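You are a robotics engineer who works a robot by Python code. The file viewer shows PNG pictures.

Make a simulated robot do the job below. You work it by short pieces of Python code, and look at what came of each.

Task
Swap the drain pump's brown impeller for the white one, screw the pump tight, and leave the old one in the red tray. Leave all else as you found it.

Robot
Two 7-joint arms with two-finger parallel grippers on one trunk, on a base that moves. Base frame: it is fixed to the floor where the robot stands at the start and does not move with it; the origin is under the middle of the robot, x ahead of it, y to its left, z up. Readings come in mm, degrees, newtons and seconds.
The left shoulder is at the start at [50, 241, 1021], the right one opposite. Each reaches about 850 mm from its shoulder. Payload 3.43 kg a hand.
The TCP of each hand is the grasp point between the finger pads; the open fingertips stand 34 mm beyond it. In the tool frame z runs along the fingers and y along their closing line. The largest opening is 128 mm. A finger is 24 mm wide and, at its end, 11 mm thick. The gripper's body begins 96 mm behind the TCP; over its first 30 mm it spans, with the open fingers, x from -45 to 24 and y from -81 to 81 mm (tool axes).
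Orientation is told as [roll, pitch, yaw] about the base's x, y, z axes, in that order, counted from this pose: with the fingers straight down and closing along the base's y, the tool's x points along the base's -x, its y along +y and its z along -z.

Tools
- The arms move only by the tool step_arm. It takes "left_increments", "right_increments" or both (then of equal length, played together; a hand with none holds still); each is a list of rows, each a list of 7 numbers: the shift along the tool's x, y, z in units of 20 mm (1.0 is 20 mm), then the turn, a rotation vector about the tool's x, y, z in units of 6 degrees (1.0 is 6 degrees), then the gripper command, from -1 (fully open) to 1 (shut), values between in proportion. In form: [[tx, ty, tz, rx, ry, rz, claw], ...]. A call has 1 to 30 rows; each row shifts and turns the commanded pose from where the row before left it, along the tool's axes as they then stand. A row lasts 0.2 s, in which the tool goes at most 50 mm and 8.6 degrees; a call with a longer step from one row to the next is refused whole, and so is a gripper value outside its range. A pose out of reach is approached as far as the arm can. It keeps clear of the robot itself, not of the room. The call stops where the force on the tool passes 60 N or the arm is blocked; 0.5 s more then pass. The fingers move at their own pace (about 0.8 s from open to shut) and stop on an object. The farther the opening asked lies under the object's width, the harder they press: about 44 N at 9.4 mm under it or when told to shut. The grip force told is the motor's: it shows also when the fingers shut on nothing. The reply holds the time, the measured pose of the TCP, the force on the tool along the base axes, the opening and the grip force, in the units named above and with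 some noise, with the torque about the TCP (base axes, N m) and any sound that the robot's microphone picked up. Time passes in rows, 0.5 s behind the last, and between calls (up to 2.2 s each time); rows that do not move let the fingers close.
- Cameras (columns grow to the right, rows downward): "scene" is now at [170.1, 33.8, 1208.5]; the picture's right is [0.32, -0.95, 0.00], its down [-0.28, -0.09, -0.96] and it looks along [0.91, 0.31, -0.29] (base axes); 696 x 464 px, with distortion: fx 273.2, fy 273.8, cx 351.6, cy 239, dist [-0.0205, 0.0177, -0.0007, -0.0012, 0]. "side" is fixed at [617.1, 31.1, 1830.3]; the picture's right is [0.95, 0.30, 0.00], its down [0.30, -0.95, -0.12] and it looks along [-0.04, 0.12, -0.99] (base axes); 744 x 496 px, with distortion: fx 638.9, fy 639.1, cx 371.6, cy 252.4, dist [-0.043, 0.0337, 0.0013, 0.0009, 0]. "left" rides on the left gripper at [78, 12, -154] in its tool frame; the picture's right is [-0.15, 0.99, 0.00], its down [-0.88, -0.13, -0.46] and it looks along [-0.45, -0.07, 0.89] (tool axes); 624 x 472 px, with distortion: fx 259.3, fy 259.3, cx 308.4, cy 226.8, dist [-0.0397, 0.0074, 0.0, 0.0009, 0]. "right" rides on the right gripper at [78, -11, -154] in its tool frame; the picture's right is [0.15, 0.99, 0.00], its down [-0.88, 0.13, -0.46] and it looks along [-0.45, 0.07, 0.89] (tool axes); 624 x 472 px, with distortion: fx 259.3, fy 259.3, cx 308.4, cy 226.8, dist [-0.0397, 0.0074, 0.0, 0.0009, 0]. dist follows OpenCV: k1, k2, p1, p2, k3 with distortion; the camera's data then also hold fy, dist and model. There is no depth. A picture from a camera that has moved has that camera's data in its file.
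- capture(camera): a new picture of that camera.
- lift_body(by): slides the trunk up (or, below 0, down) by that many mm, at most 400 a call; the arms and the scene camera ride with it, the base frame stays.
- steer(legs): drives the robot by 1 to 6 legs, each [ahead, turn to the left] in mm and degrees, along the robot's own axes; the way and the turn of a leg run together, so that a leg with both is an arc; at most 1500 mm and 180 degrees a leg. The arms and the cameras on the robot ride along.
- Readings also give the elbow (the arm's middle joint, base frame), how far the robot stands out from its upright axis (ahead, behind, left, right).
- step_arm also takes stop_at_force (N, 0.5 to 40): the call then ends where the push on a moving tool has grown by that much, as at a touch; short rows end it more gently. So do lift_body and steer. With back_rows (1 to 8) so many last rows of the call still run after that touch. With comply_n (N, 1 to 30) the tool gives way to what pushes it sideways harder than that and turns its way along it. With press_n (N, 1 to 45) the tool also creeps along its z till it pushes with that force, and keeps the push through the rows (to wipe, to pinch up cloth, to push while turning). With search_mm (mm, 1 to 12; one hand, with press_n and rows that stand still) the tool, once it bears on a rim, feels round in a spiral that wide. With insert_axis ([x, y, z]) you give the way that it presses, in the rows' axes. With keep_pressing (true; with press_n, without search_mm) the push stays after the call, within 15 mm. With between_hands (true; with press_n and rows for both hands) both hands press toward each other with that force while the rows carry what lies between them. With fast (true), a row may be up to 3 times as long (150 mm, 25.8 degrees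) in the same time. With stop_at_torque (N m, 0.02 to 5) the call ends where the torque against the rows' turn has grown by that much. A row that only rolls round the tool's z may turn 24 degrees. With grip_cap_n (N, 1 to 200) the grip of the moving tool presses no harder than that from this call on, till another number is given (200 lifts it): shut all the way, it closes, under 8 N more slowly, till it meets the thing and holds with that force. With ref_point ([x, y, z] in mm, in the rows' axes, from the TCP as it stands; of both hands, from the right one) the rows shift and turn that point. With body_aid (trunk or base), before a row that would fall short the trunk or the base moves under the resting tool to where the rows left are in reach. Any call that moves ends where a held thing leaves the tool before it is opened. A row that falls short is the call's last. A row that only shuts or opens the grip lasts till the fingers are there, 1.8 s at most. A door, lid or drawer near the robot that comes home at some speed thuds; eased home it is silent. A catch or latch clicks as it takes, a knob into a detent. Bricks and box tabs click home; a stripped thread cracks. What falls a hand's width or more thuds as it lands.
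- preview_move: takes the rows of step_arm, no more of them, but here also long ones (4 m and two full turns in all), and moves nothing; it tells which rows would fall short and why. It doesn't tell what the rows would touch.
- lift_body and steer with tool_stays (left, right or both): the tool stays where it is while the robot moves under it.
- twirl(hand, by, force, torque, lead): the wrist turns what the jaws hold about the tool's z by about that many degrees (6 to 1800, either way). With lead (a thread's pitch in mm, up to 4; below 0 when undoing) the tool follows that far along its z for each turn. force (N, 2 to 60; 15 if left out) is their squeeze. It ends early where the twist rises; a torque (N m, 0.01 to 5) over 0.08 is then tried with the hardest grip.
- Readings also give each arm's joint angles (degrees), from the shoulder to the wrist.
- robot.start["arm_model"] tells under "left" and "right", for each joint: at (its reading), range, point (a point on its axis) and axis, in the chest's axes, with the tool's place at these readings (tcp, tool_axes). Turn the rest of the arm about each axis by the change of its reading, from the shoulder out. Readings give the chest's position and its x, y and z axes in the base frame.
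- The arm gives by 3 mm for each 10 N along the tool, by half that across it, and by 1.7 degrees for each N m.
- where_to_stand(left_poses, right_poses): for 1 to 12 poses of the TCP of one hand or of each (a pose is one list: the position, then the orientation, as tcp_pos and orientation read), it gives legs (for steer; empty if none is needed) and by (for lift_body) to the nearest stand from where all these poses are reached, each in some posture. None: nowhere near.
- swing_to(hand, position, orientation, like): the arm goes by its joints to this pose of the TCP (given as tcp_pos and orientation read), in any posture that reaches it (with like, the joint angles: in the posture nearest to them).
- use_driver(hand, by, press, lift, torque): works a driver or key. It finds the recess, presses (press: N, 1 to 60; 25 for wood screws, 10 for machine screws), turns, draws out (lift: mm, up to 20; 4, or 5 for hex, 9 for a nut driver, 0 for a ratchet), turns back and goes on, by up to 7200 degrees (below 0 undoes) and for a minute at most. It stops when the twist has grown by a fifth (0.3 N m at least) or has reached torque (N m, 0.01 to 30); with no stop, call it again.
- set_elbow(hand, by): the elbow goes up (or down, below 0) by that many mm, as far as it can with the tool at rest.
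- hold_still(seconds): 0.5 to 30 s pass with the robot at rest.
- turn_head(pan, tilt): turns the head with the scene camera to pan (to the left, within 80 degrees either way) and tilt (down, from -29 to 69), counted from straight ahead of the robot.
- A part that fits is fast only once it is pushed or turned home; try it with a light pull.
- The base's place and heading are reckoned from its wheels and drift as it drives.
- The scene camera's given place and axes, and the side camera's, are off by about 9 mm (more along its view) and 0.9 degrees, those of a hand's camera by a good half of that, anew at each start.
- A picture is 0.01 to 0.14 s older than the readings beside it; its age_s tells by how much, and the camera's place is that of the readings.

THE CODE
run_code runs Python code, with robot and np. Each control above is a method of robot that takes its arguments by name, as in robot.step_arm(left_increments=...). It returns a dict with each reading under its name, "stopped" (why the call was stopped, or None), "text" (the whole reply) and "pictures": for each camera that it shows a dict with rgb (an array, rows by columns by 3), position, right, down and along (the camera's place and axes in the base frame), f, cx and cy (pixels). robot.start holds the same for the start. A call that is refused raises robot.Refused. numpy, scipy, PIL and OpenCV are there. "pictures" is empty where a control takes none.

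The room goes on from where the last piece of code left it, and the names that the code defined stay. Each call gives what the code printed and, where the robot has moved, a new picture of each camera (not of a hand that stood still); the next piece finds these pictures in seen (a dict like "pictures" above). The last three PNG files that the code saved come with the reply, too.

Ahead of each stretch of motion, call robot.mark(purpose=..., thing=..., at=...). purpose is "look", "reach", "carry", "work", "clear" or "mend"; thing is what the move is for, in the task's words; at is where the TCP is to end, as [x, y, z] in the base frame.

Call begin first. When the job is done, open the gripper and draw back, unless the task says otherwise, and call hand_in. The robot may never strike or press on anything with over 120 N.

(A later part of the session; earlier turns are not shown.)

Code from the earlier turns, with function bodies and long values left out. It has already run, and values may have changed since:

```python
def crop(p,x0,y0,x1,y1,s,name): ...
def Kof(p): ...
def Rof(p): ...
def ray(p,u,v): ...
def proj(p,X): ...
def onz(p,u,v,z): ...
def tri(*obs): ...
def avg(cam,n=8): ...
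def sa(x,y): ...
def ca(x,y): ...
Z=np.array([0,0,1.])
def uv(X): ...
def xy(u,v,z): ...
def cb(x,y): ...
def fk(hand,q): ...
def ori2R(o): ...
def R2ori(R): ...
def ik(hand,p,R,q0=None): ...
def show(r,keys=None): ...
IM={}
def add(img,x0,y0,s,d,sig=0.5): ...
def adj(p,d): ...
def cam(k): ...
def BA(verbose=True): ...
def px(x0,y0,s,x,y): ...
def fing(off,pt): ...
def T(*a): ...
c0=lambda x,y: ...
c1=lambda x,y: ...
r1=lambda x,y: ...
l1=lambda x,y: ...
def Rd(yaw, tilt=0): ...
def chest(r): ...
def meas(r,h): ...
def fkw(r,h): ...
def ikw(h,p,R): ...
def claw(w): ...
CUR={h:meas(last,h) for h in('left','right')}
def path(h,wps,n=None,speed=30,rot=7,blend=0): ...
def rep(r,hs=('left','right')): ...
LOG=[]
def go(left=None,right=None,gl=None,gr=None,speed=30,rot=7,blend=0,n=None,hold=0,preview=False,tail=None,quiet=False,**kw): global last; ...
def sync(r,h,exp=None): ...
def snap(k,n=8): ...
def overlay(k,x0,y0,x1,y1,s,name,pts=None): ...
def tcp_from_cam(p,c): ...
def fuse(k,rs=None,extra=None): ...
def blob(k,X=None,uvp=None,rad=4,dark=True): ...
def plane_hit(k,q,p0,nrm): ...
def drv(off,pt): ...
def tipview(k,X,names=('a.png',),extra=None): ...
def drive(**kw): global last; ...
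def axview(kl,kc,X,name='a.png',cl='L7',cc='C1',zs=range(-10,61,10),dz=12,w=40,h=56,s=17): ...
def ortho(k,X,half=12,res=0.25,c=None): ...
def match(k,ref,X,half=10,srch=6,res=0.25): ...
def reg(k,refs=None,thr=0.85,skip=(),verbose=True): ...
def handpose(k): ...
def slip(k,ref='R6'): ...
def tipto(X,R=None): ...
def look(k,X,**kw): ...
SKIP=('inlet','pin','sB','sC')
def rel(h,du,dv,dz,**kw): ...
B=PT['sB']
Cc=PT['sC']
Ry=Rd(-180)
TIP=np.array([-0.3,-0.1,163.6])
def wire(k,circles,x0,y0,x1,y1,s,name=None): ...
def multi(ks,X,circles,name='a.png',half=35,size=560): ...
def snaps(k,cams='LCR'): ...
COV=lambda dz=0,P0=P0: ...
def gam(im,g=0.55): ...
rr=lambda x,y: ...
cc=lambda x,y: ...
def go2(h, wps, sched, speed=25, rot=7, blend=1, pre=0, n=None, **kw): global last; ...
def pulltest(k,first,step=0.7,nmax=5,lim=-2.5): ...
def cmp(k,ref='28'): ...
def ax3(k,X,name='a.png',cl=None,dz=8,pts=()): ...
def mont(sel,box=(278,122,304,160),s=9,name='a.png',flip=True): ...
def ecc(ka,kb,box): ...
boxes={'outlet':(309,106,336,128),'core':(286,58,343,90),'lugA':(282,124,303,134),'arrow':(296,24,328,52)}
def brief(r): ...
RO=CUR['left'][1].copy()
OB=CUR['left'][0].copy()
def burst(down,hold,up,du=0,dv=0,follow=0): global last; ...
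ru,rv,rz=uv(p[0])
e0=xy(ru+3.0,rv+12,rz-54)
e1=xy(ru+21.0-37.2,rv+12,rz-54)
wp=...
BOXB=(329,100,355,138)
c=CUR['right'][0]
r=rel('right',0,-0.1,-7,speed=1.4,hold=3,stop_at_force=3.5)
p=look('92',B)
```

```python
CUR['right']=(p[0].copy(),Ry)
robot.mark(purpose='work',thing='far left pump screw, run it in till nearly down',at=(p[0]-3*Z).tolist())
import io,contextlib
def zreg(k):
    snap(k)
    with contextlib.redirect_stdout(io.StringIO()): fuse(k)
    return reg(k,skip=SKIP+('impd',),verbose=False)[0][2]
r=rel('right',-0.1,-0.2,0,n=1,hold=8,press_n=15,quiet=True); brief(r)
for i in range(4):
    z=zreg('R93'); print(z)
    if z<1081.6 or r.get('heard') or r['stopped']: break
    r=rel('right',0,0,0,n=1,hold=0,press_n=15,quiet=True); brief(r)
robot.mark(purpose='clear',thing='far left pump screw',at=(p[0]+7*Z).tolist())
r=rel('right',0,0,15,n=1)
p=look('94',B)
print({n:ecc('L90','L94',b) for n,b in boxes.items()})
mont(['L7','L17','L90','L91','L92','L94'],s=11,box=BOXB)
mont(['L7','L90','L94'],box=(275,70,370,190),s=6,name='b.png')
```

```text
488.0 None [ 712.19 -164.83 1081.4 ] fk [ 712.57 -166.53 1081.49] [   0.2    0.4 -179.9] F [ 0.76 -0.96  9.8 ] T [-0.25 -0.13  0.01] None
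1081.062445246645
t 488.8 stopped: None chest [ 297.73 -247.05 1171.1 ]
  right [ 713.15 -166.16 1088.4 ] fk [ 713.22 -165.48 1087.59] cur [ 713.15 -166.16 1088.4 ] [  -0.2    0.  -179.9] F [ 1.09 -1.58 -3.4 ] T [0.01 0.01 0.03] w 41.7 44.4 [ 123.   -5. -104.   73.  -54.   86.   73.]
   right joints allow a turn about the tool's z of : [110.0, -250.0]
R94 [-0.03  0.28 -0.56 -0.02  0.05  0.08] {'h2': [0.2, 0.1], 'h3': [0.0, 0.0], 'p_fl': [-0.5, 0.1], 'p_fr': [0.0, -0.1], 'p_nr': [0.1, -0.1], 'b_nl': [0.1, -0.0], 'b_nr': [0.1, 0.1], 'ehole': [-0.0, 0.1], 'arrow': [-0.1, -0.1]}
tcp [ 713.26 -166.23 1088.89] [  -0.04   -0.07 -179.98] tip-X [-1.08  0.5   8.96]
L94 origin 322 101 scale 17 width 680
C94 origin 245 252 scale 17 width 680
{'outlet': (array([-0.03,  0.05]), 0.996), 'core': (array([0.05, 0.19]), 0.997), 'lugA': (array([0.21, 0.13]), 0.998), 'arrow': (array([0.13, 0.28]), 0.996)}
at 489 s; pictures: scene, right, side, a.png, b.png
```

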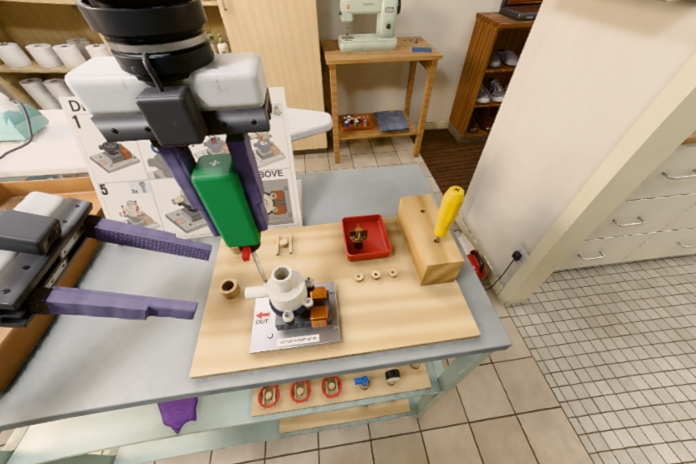

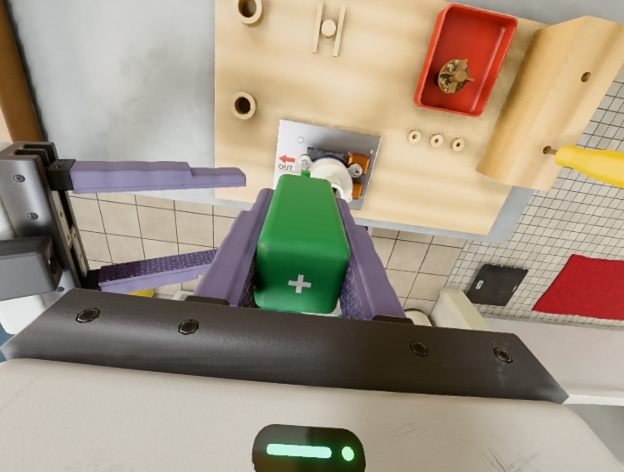

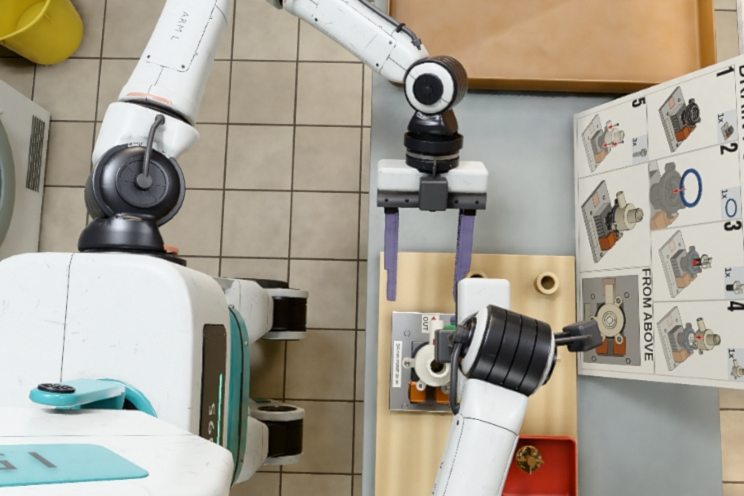

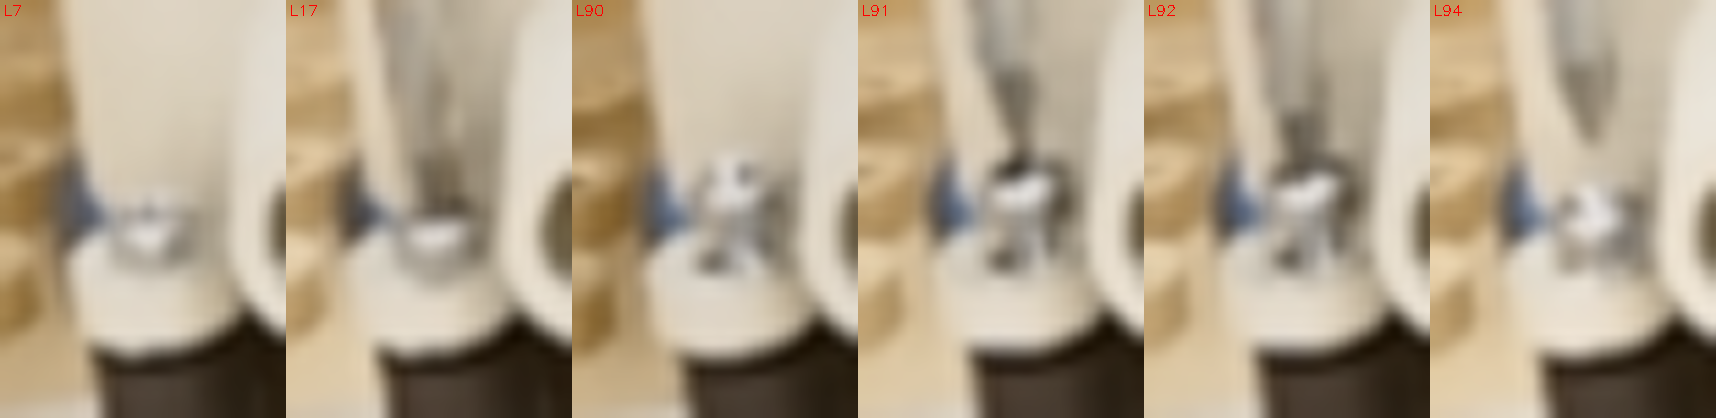

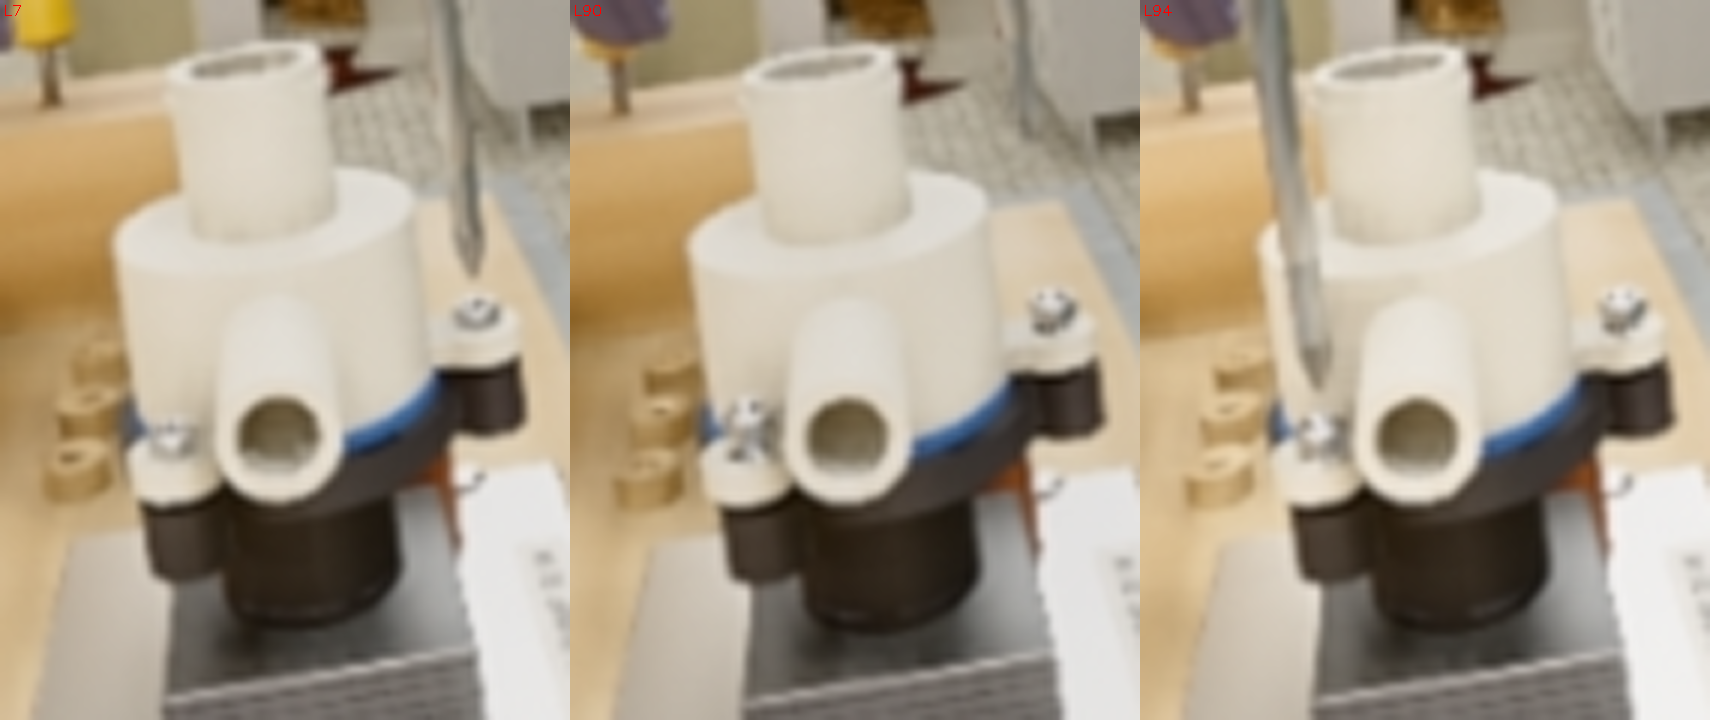

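```python
CUR['right']=(p[0].copy(),Ry)
CC=Cc+xy(-0.3,0,0)
wp=[tipto(xy(732,-179,931),Ry),tipto(xy(738,-202,933),Ry),tipto(xy(728,-225,932),Ry),tipto(CC+xy(0,0,14),Ry),tipto(CC+xy(0,0,8),Ry)]
robot.mark(purpose='reach',thing='far right pump screw',at=wp[-1][0].tolist())
r=go(right=wp,speed=11,blend=4,hold=1)
p=look('95',CC)
ax3('95',CC,name='b.png',pts=[p[0]+p[1]@TIP])
BOXC=(296,258,322,296)
mont(['C21','C22','C24','C25','C94','C95'],s=11,box=BOXC,flip=False)
mont(['R21','R22','R24','R91','R92','R95'],s=11,box=(290,145,316,183),flip=False,name='c.png')
```

```text
t 491.2 stopped: None chest [ 297.86 -247.3  1171.2 ]
  right [ 711.93 -232.58 1087.6 ] fk [ 713.52 -232.64 1086.34] cur [ 712.82 -232.45 1087.7 ] [  -0.2    0.1 -180. ] F [-0.35  0.21 -3.4 ] T [0.   0.   0.02] w 41.7 43.9 [ 124.    7. -105.   86.  -55.   84.   72.]
   right joints allow a turn about the tool's z of : [130.0, -250.0]
R95 [ 0.27  0.35 -0.93 -0.03  0.08  0.07] {'h1': [0.0, 0.1], 'h2': [0.3, 0.0], 'h3': [0.1, -0.1], 'p_fl': [-1.0, 0.1], 'p_fr': [-0.4, -0.2], 'p_nl': [0.1, -0.0], 'b_nl': [-0.1, 0.0], 'b_nr': [0.1, 0.2], 'ehole': [-0.0, 0.1], 'arrow': [0.7, -0.1]}
tcp [ 713.73 -233.09 1087.71] [  -0.06    0.07 -180.02] tip-X [ 0.74 -0.52  7.97]
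L95 origin 319 122 scale 17 width 680
C95 origin 287 247 scale 17 width 680
L95 origin 323 125 scale 15 width 450; C95 origin 292 255 scale 15 width 450; R95 origin 287 144 scale 15 width 450;
at 491 s; pictures: scene, right, side, b.png, a.png, c.png
```

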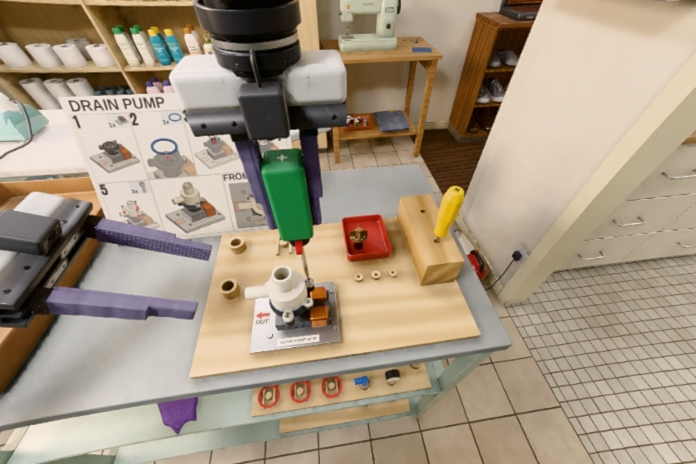

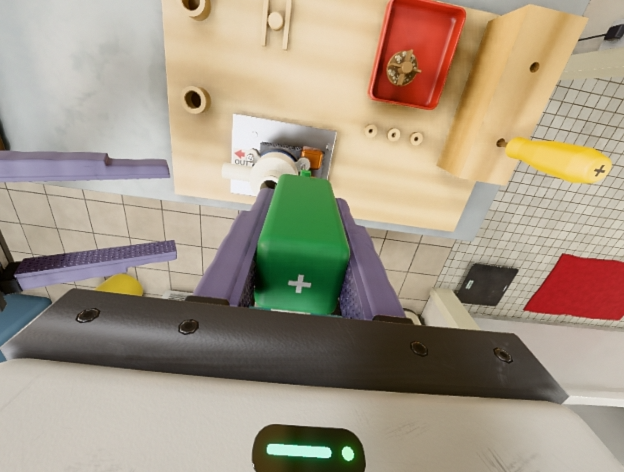

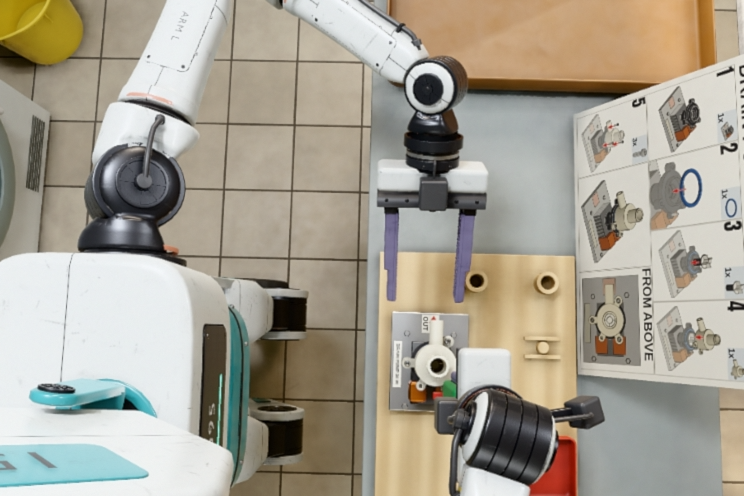

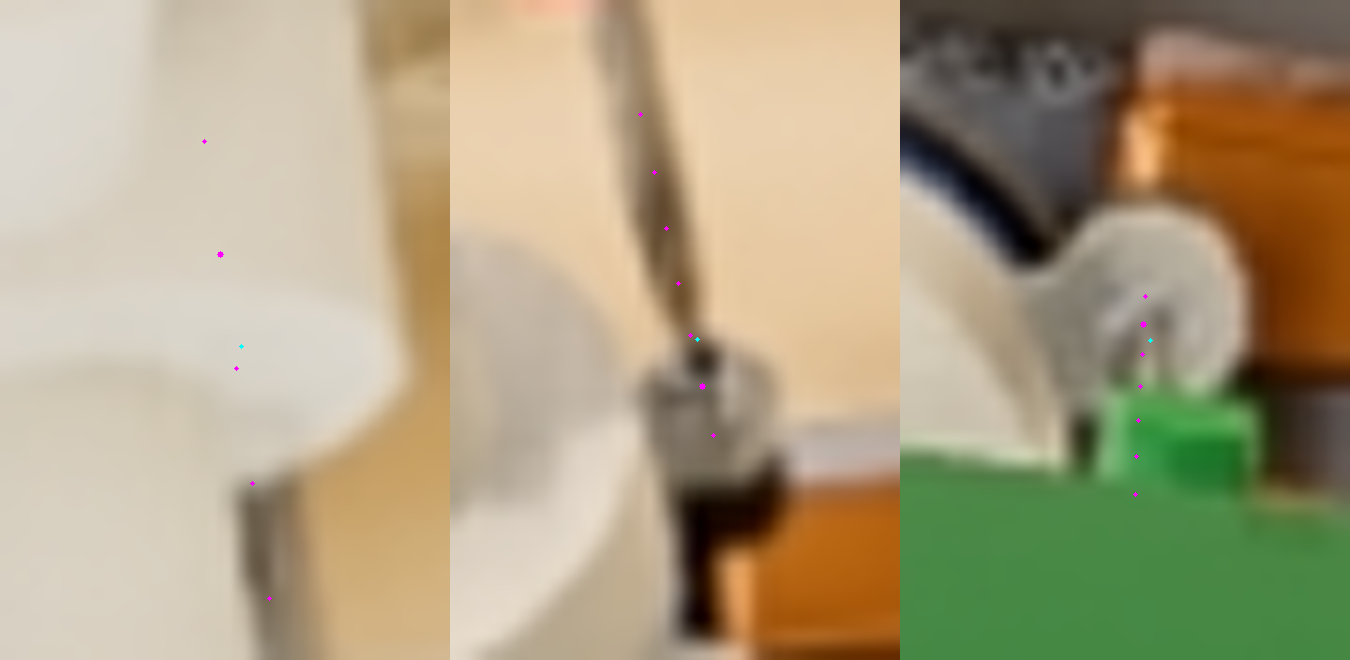

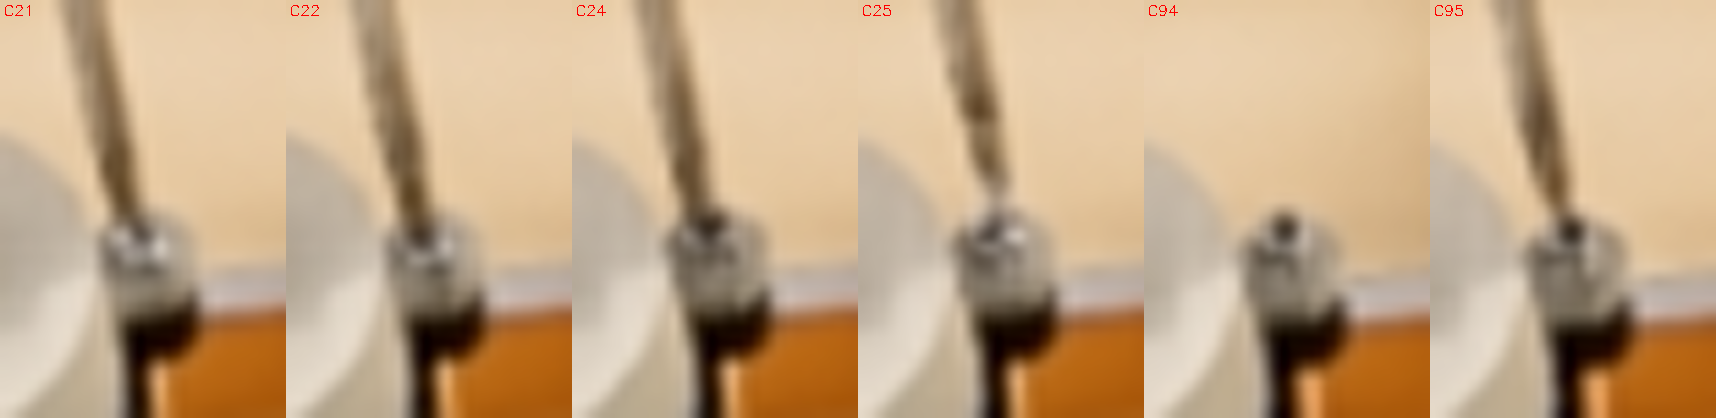

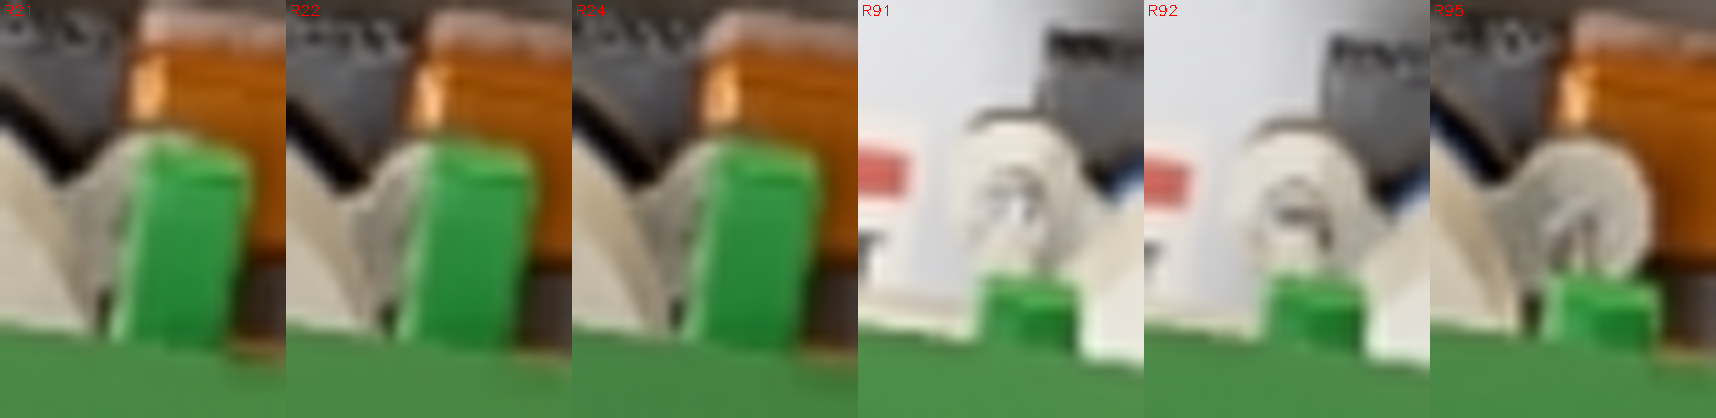

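```python
CUR['right']=(p[0].copy(),Ry); c=CUR['right'][0]
robot.mark(purpose='reach',thing='far right pump screw',at=(c+xy(-0.5,0.3,-4.5)).tolist())
r=go(right=[(c+xy(-0.5,0.25,-1.0),None),(c+xy(-0.5,0.25,-7.2),None)],speed=1.4,hold=3,stop_at_force=3.5)
p=look('96',CC)
ax3('96',CC,name='b.png',pts=[p[0]+p[1]@TIP])
mont(['C21','C22','C24','C94','C95','C96'],s=11,box=BOXC,flip=False)
```

```text
t 493.2 stopped: stopped in row 8 (right hand): the force on the tool changed by as much as was asked; the commanded pose now lies on the row's line, as far along as the tool got chest [ 297.8  -247.18 1171.2 ]
  right [ 712.57 -232.88 1083.  ] fk [ 712.83 -231.94 1082.41] cur [ 712.57 -232.88 1083.  ] [  -0.2    0.1 -179.9] F [ 0.13 -0.25 -2.3 ] T [-0.02 -0.04 -0.02] w 41.7 44.1 [ 124.    7. -105.   86.  -56.   84.   73.]
   right joints allow a turn about the tool's z of : [130.0, -250.0]
   stopped in row 8 (right hand) : the force on the tool changed by as much as was asked; the commanded pose now lies on the row's line, as far along as the tool got
R96 [ 0.23  0.26 -0.48 -0.07  0.08  0.08] {'h1': [0.1, 0.1], 'h2': [0.2, 0.1], 'h3': [0.1, -0.1], 'p_fl': [-1.0, -0.0], 'p_fr': [-0.4, -0.1], 'p_nl': [-0.0, -0.0], 'b_nl': [-0.0, -0.0], 'b_nr': [0.3, 0.2], 'ehole': [-0.1, 0.1], 'arrow': [0.8, -0.2]}
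tcp [ 712.59 -232.97 1083.29] [  -0.02   -0.02 -179.98] tip-X [-0.67 -0.53  3.55]
L96 origin 319 122 scale 17 width 680
C96 origin 287 247 scale 17 width 680
L96 origin 323 125 scale 15 width 450; C96 origin 292 255 scale 15 width 450; R96 origin 287 144 scale 15 width 450;
at 493 s; pictures: scene, right, side, b.png, a.png
```

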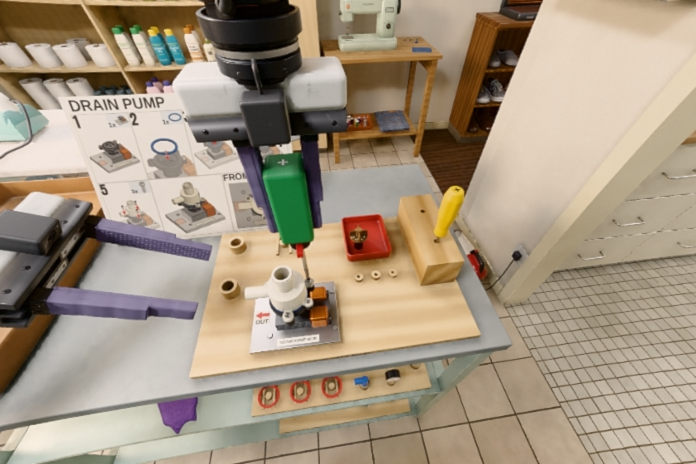

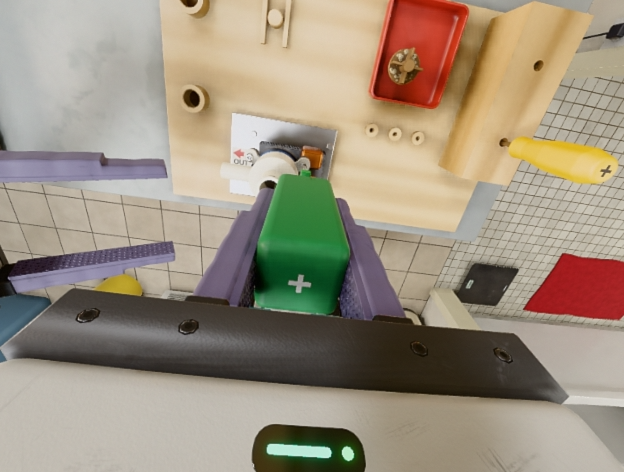

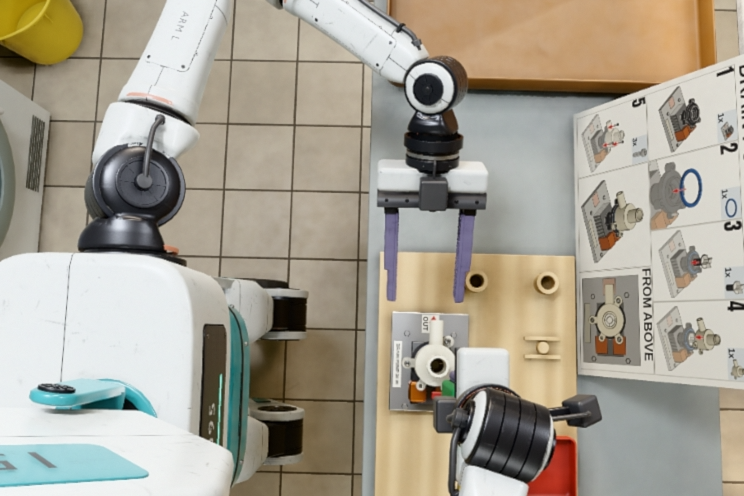

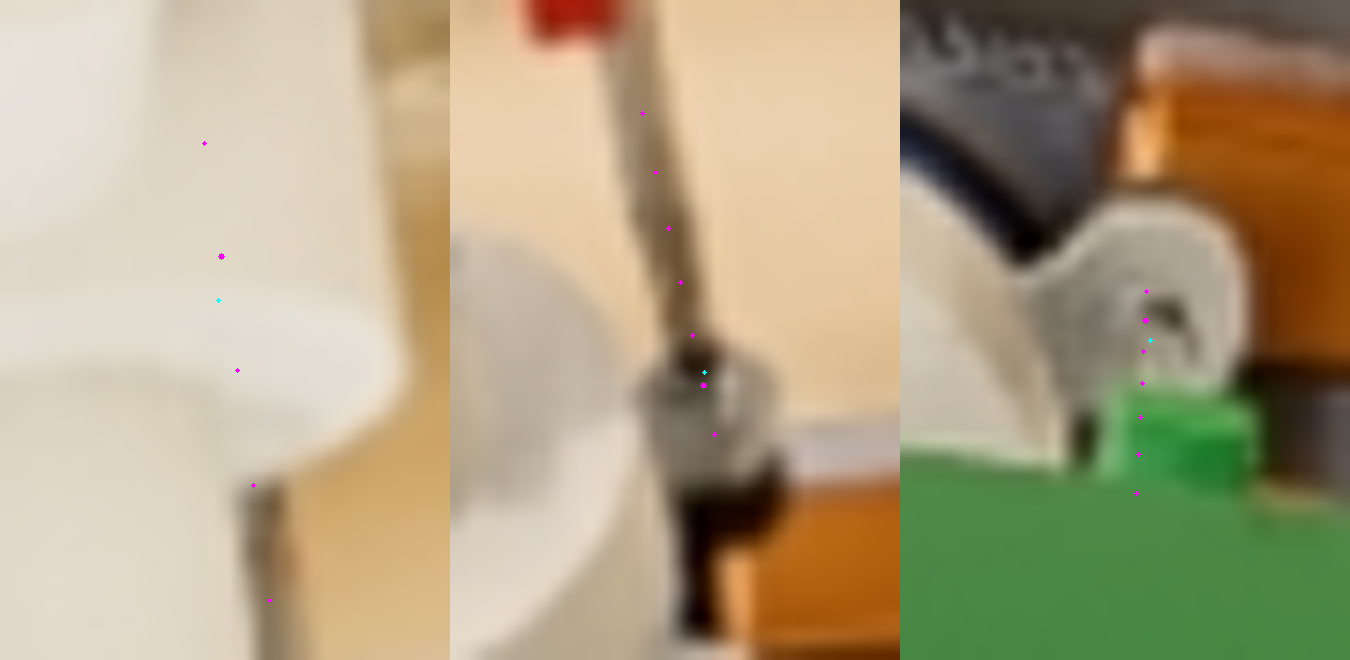

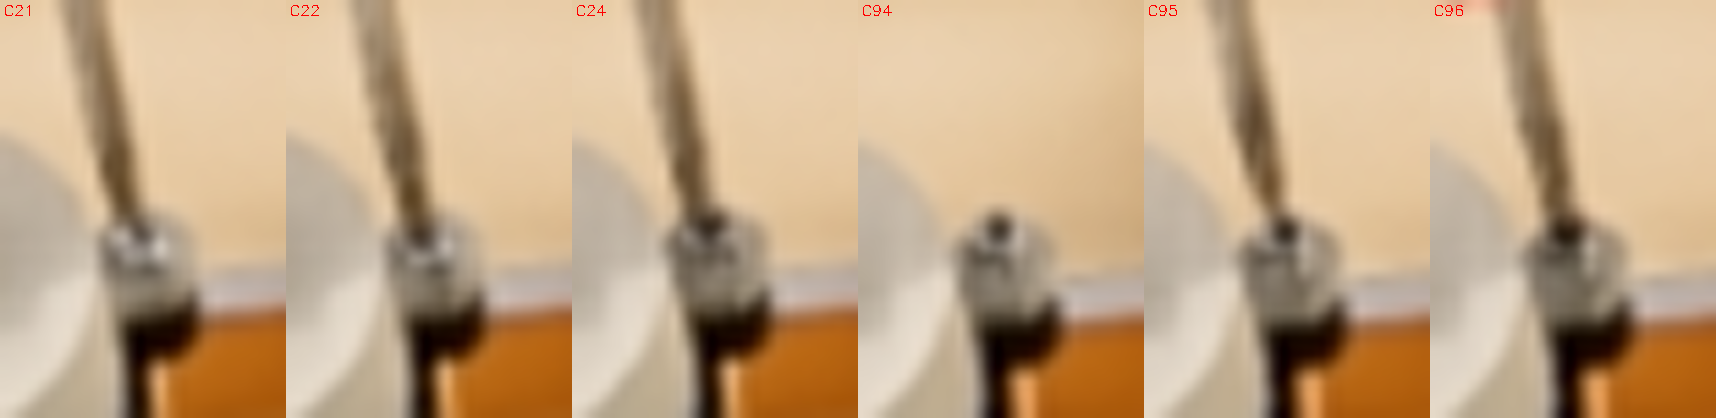

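```python
CUR['right']=(p[0].copy(),Ry)
robot.mark(purpose='work',thing='far right pump screw, run it down to the lug',at=(p[0]-3.5*Z).tolist())
r=rel('right',0.2,-0.2,0,n=1,hold=8,press_n=15,quiet=True); brief(r)
for i in range(4):
    z=zreg('R97'); print(z)
    if z<1080.55 or r.get('heard') or r['stopped']: break
    r=rel('right',0,0,0,n=1,hold=1 if z>1081.0 else 0,press_n=15,quiet=True); brief(r)
robot.mark(purpose='clear',thing='far right pump screw',at=(p[0]+6*Z).tolist())
r=rel('right',0,0,16,n=1)
p=look('98',CC)
print({n:ecc('L95','L98',b) for n,b in boxes.items()})
mont(['C7','C21','C22','C95','C96','C98'],s=11,box=BOXC,flip=False)
mont(['L7','L95','L98'],box=(275,70,370,190),s=6,name='b.png')
```

```text
495.5 None [ 711.93 -231.85 1082.2 ] fk [ 713.06 -231.82 1079.77] [  -0.2    0.1 -180. ] F [-0.53 -0.36 10.1 ] T [-0.13  0.11  0.03] None
1081.2221760523453
496.7 None [ 711.81 -231.92 1079.3 ] fk [ 712.6  -232.19 1078.08] [  -0.2    0.1 -180. ] F [-0.87 -1.51  9.8 ] T [-0.1   0.09  0.01] None
1081.0521454244192
497.6 None [ 712.16 -232.13 1078.2 ] fk [ 712.69 -231.77 1076.96] [  -0.1   -0.1 -179.2] F [ 0.4  -1.47 13.  ] T [-0.1   0.24  0.6 ] None
1080.8435284472366
498.2 None [ 711.97 -232.07 1078.2 ] fk [ 713.2  -232.39 1077.47] [   0.     0.  -178.9] F [ 0.12 -0.66 11.6 ] T [-0.14  0.13  0.49] click
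1080.803812975626
t 499.6 stopped: None chest [ 296.13 -247.52 1173.  ]
  right [ 712.8  -232.11 1086.  ] fk [ 711.37 -232.57 1086.34] cur [ 712.8  -232.11 1086.  ] [  -0.1   -0.1 -179.9] F [-1.58 -0.05 -3.  ] T [0.01 0.02 0.03] w 41.7 43.6 [ 124.    7. -104.   86.  -56.   84.   72.]
   right joints allow a turn about the tool's z of : [130.0, -250.0]
R98 [ 0.34 -0.37 -0.35  0.06  0.06  0.08] {'h1': [0.1, -0.0], 'h2': [0.3, 0.0], 'h3': [0.0, 0.0], 'p_fl': [-1.4, 0.1], 'p_fr': [-0.8, -1.4], 'p_nl': [0.6, 0.2], 'b_nl': [-0.1, -0.1], 'b_nr': [0.0, 0.2], 'ehole': [-0.1, 0.1], 'arrow': [0.4, -0.2]}
tcp [ 713.17 -232.92 1086.06] [   0.01   -0.01 -179.98] tip-X [-0.07 -0.54  6.33]
L98 origin 319 122 scale 17 width 680
C98 origin 287 247 scale 17 width 680
{'outlet': (array([0.4, 2.2]), 0.973), 'core': (array([-0.23,  0.17]), 0.997), 'lugA': (array([0.38, 1.11]), 0.986), 'arrow': (array([0.27, 0.2 ]), 0.993)}
at 500 s; pictures: scene, side, a.png, b.png
```

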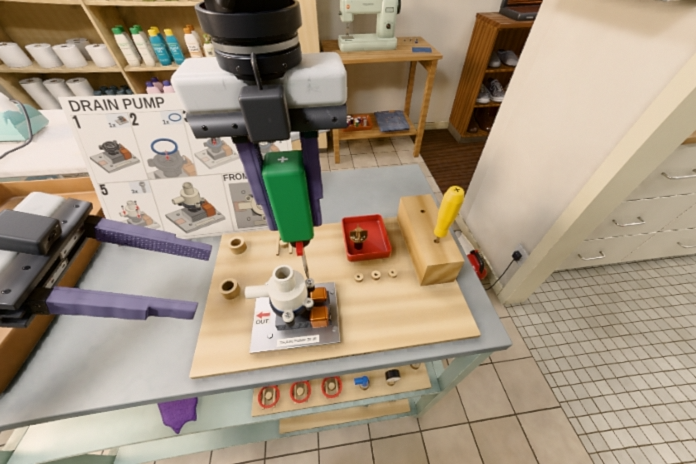

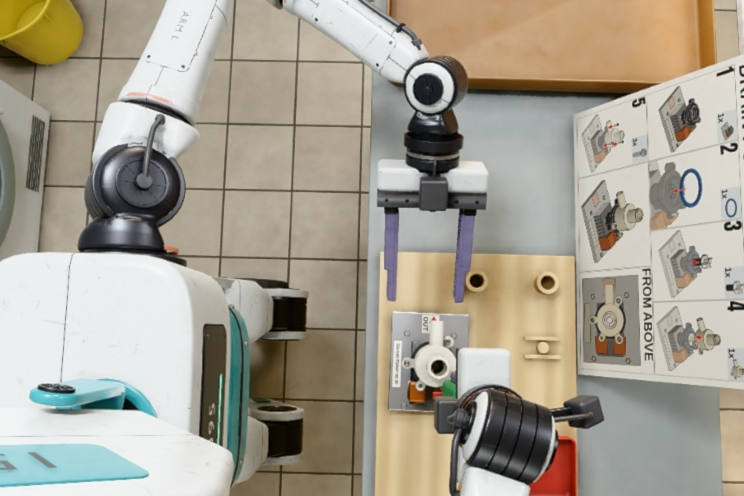

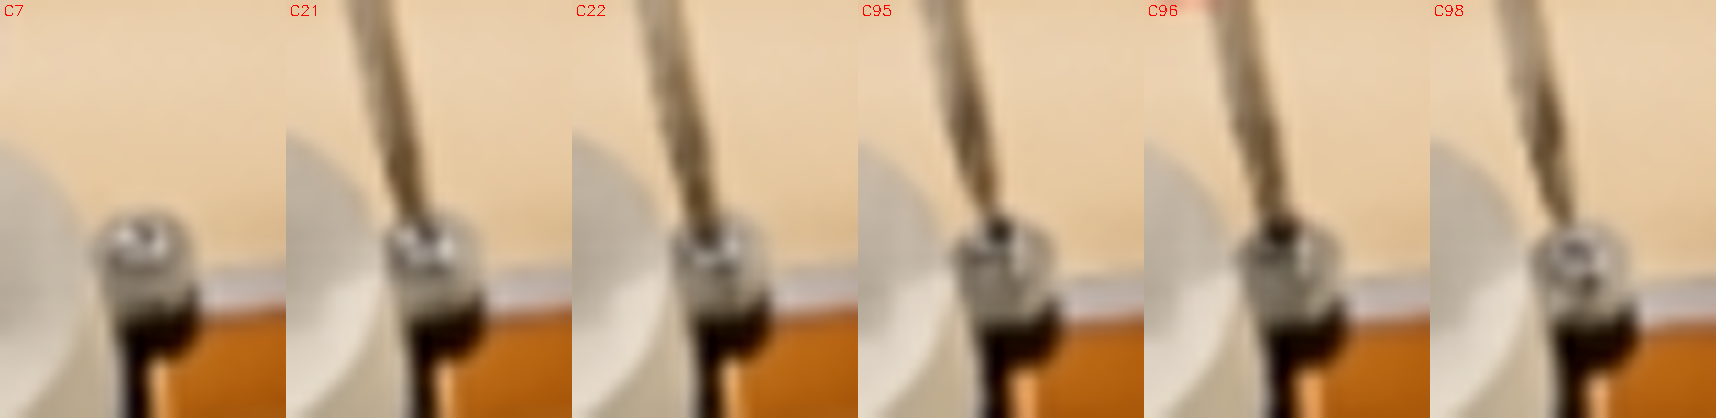

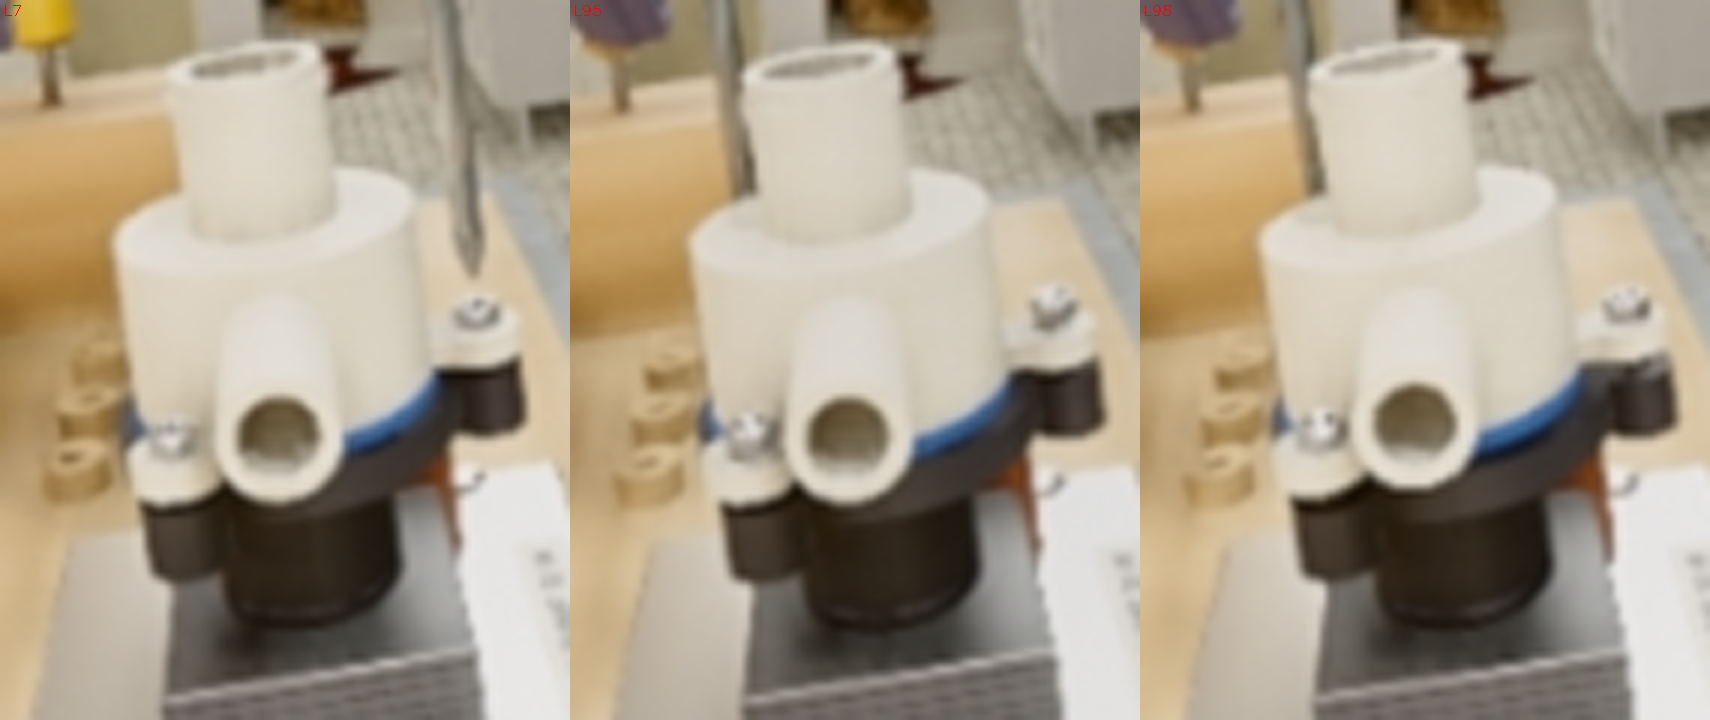

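```python
CUR['right']=(p[0].copy(),Ry)
wp=[tipto(xy(728,-225,930),Ry),tipto(xy(738,-202,932),Ry),tipto(xy(731,-178,931),Ry),tipto(B+xy(-0.2,0.1,12),Ry),tipto(B+xy(-0.2,0.1,5.5),Ry)]
robot.mark(purpose='reach',thing='far left pump screw',at=wp[-1][0].tolist())
r=go(right=wp,speed=11,blend=4,hold=1)
p=look('99',B)
ax3('99',B,name='b.png',pts=[p[0]+p[1]@TIP])
mont(['L7','L17','L91','L94','L98','L99'],s=11,box=BOXB)
```

```text
t 502.6 stopped: None chest [ 295.94 -247.46 1173.  ]
  right [ 714.19 -165.85 1088.  ] fk [ 712.07 -165.93 1088.28] cur [ 714.02 -166.3  1086.21] [  -0.1   -0.1 -179.9] F [ 0.02  0.41 -4.3 ] T [ 0.01 -0.01  0.  ] w 41.7 43.9 [ 122.   -5. -103.   73.  -55.   86.   73.]
   right joints allow a turn about the tool's z of : [110.0, -250.0]
R99 [ 0.51 -0.43  0.23  0.05  0.09  0.13] {'h1': [0.3, -0.0], 'h2': [0.2, 0.1], 'h3': [0.1, 0.1], 'p_fl': [-0.9, 0.1], 'p_fr': [-0.3, -1.0], 'p_nr': [0.2, -0.8], 'b_nl': [0.5, 0.0], 'b_nr': [0.1, 0.2], 'ehole': [-0.2, 0.3], 'arrow': [-0.2, -0.1]}
tcp [ 714.44 -166.36 1087.25] [   0.      0.02 -180.  ] tip-X [0.35 0.22 7.31]
L99 origin 322 101 scale 17 width 680
C99 origin 245 252 scale 17 width 680
L99 origin 325 103 scale 15 width 450; C99 origin 251 260 scale 15 width 450; R99 origin 288 144 scale 15 width 450;
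at 503 s; pictures: scene, right, side, b.png, a.png
```

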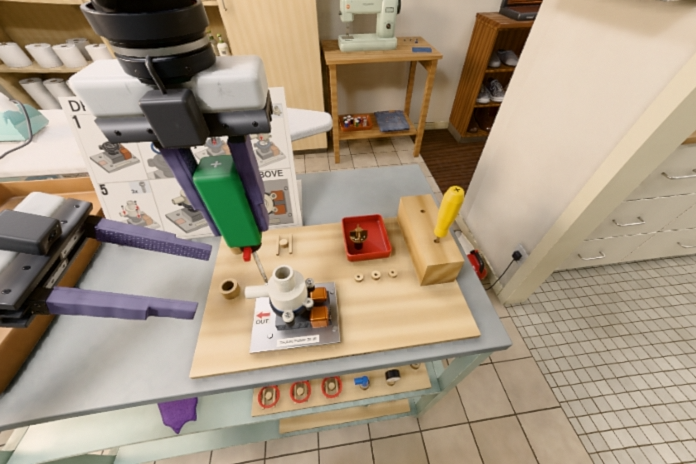

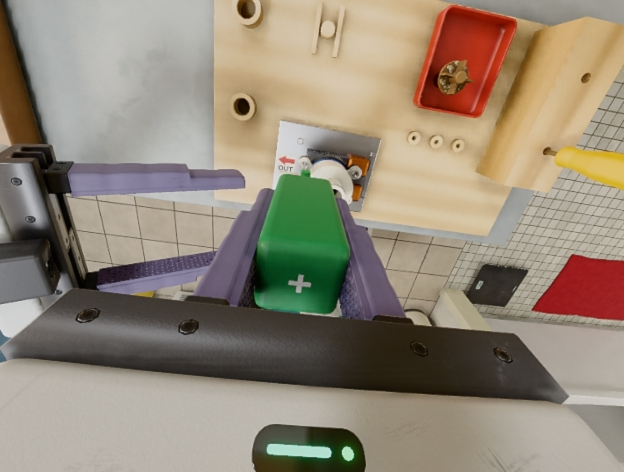

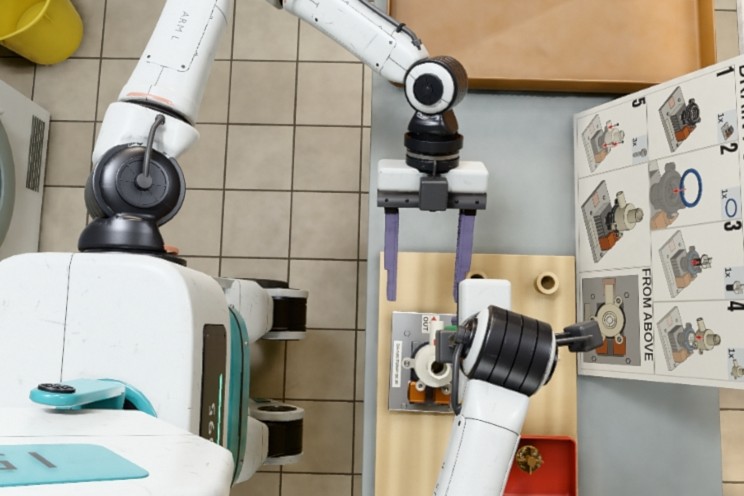

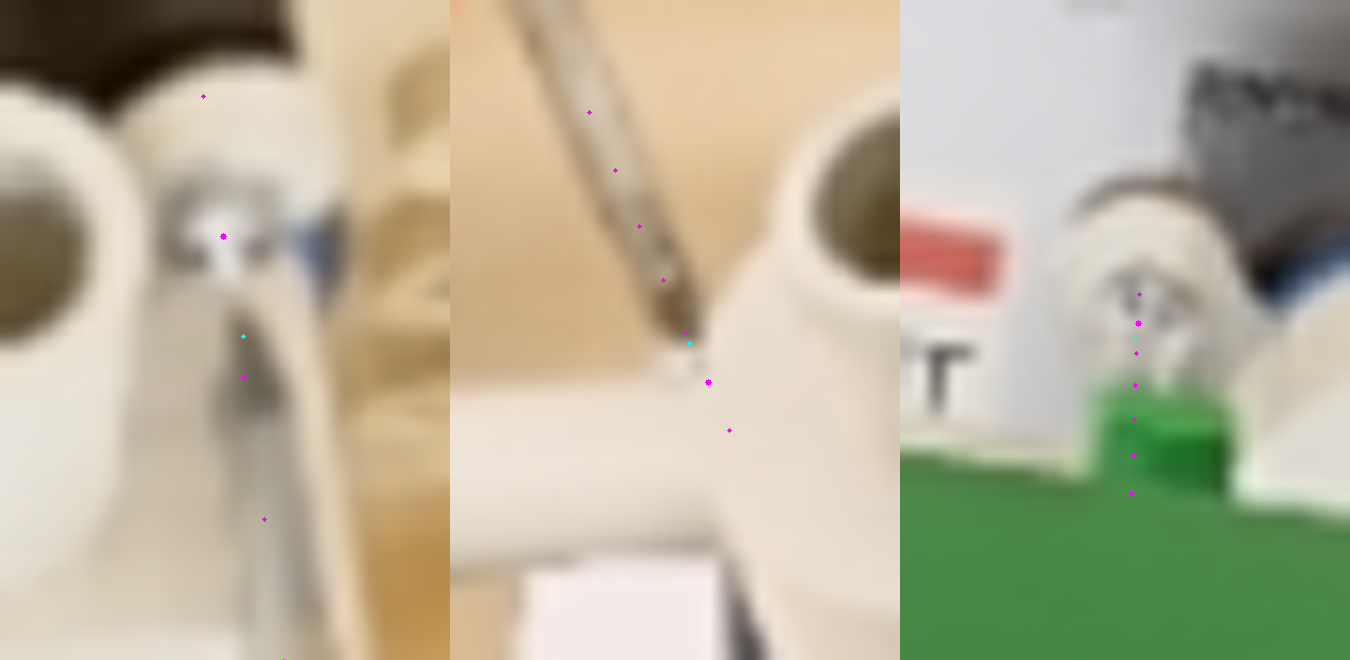

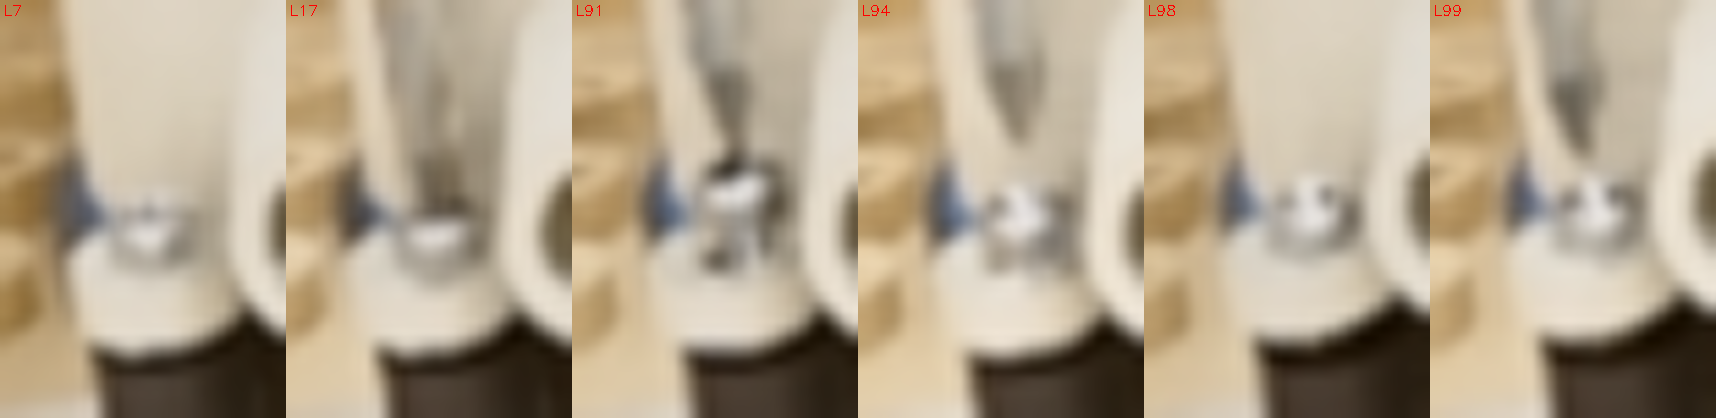

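```python
def tighten(X,k,thing,du=0,dv=0,zmax=2.0,lift=15,press=16):
    c=CUR['right'][0]; dz=(c+Ry@TIP-X)[2]
    robot.mark(purpose='reach',thing=thing,at=tipto(X,Ry)[0].tolist())
    r=go(right=[(c+xy(du,dv,-1.0),None),(c+xy(du,dv,-dz-3.0),None)],speed=1.6,hold=3,stop_at_force=3.5,quiet=True); brief(r)
    p=look(str(k),X); e=uv(p[0]+p[1]@TIP-X)
    if e[2]>zmax or np.hypot(e[0],e[1])>1.4: print('not seated'); return p
    CUR['right']=(p[0].copy(),Ry)
    robot.mark(purpose='work',thing=thing+', screw it tight',at=tipto(X-1.2*Z,Ry)[0].tolist())
    for i in range(8):
        r=rel('right',0,-0.3 if i==0 else 0,0,n=1,hold=3 if i==0 else 1,press_n=press,quiet=True); brief(r)
        if r.get('heard') or r['stopped']: break
    robot.mark(purpose='clear',thing=thing,at=tipto(X+(lift-8)*Z,Ry)[0].tolist())
    r=rel('right',0,0,lift,n=1 if lift<20 else 3,quiet=True); brief(r)
    p=look(str(k+1),X); CUR['right']=(p[0].copy(),Ry)
    return p
CUR['right']=(p[0].copy(),Ry)
p=tighten(B,100,'far left pump screw',du=-0.3,dv=-0.1)
k=[k for k in IM if k[0]=='L'][-1]
print(k,{n:ecc('L94',k,b) for n,b in boxes.items()})
mont(['L7','L17','L94','L99','L100',k],s=11,box=BOXB)
mont(['L94','L99',k],box=(275,70,370,190),s=6,name='b.png')
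```

```text
504.6 stopped in row 7 (right hand): the force on the tool changed by as much as was asked; the commanded pose now lies on the row's line, as far along as the tool got [ 713.49 -165.01 1080.6 ] fk [ 711.31 -166.37 1081.23] [   0.4    0.2 -180.1] F [ 0.27 -1.54 -2.2 ] T [-0.14  0.01  0.05] None
R100 [-0.04 -0.12 -0.81  0.06  0.08  0.09] {'h1': [0.3, -0.1], 'h2': [0.3, 0.1], 'h3': [-0.0, 0.1], 'p_fl': [-1.1, 0.0], 'p_fr': [-0.4, -1.2], 'p_nr': [0.2, -0.7], 'b_nl': [0.4, 0.1], 'b_nr': [0.1, 0.2], 'ehole': [-0.0, 0.3], 'arrow': [-0.5, -0.0]}
tcp [ 713.06 -166.05 1080.81] [   0.53    0.33 -180.04] tip-X [-0.18 -0.97  0.88]
L100 origin 322 101 scale 17 width 680
C100 origin 245 252 scale 17 width 680
505.5 None [ 712.59 -165.58 1078.9 ] fk [ 713.42 -166.4  1079.86] [   0.3    0.1 -179.9] F [ 0.46 -2.64 10.5 ] T [-0.29  0.05  0.08] None
506.1 None [ 713.16 -165.44 1078.2 ] fk [ 713.   -166.48 1078.83] [   0.2    0.1 -179.8] F [ 0.02 -0.63 10.5 ] T [-0.3   0.03  0.1 ] None
506.7 None [ 713.5  -165.33 1077.7 ] fk [ 713.46 -166.48 1078.65] [   0.2   -0.1 -178.9] F [ 0.16 -1.92 13.3 ] T [-0.31  0.04  0.54] click
507.4 None [ 714.03 -167.78 1079.1 ] fk [ 713.88 -166.94 1078.66] [   0.4    0.  -179.5] F [  0.62  -2.48 -19.7 ] T [-0.23 -0.17  0.26] None
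R101 [-0.54  0.42 -0.28 -0.02  0.08 -0.04] {'h1': [0.4, -0.2], 'h2': [0.5, 0.0], 'h3': [0.2, -0.1], 'p_fl': [-1.7, 0.6], 'p_fr': [-0.9, -1.7], 'b_nl': [0.4, -0.4], 'b_nr': [0.1, 0.1], 'ehole': [-0.1, 0.3], 'arrow': [-0.7, 0.5]}
tcp [ 714.43 -166.7  1079.27] [   0.44    0.03 -179.45] tip-X [ 0.35 -1.35 -0.66]
L101 origin 322 101 scale 17 width 680
C101 origin 245 252 scale 17 width 680
L101 {'outlet': (array([0.56, 1.04]), 0.99), 'core': (array([-0.14,  1.04]), 0.993), 'lugA': (array([-0.04,  0.51]), 0.996), 'arrow': (array([0.97, 1.12]), 0.986)}
at 507 s; pictures: scene, right, side, a.png, b.png
```

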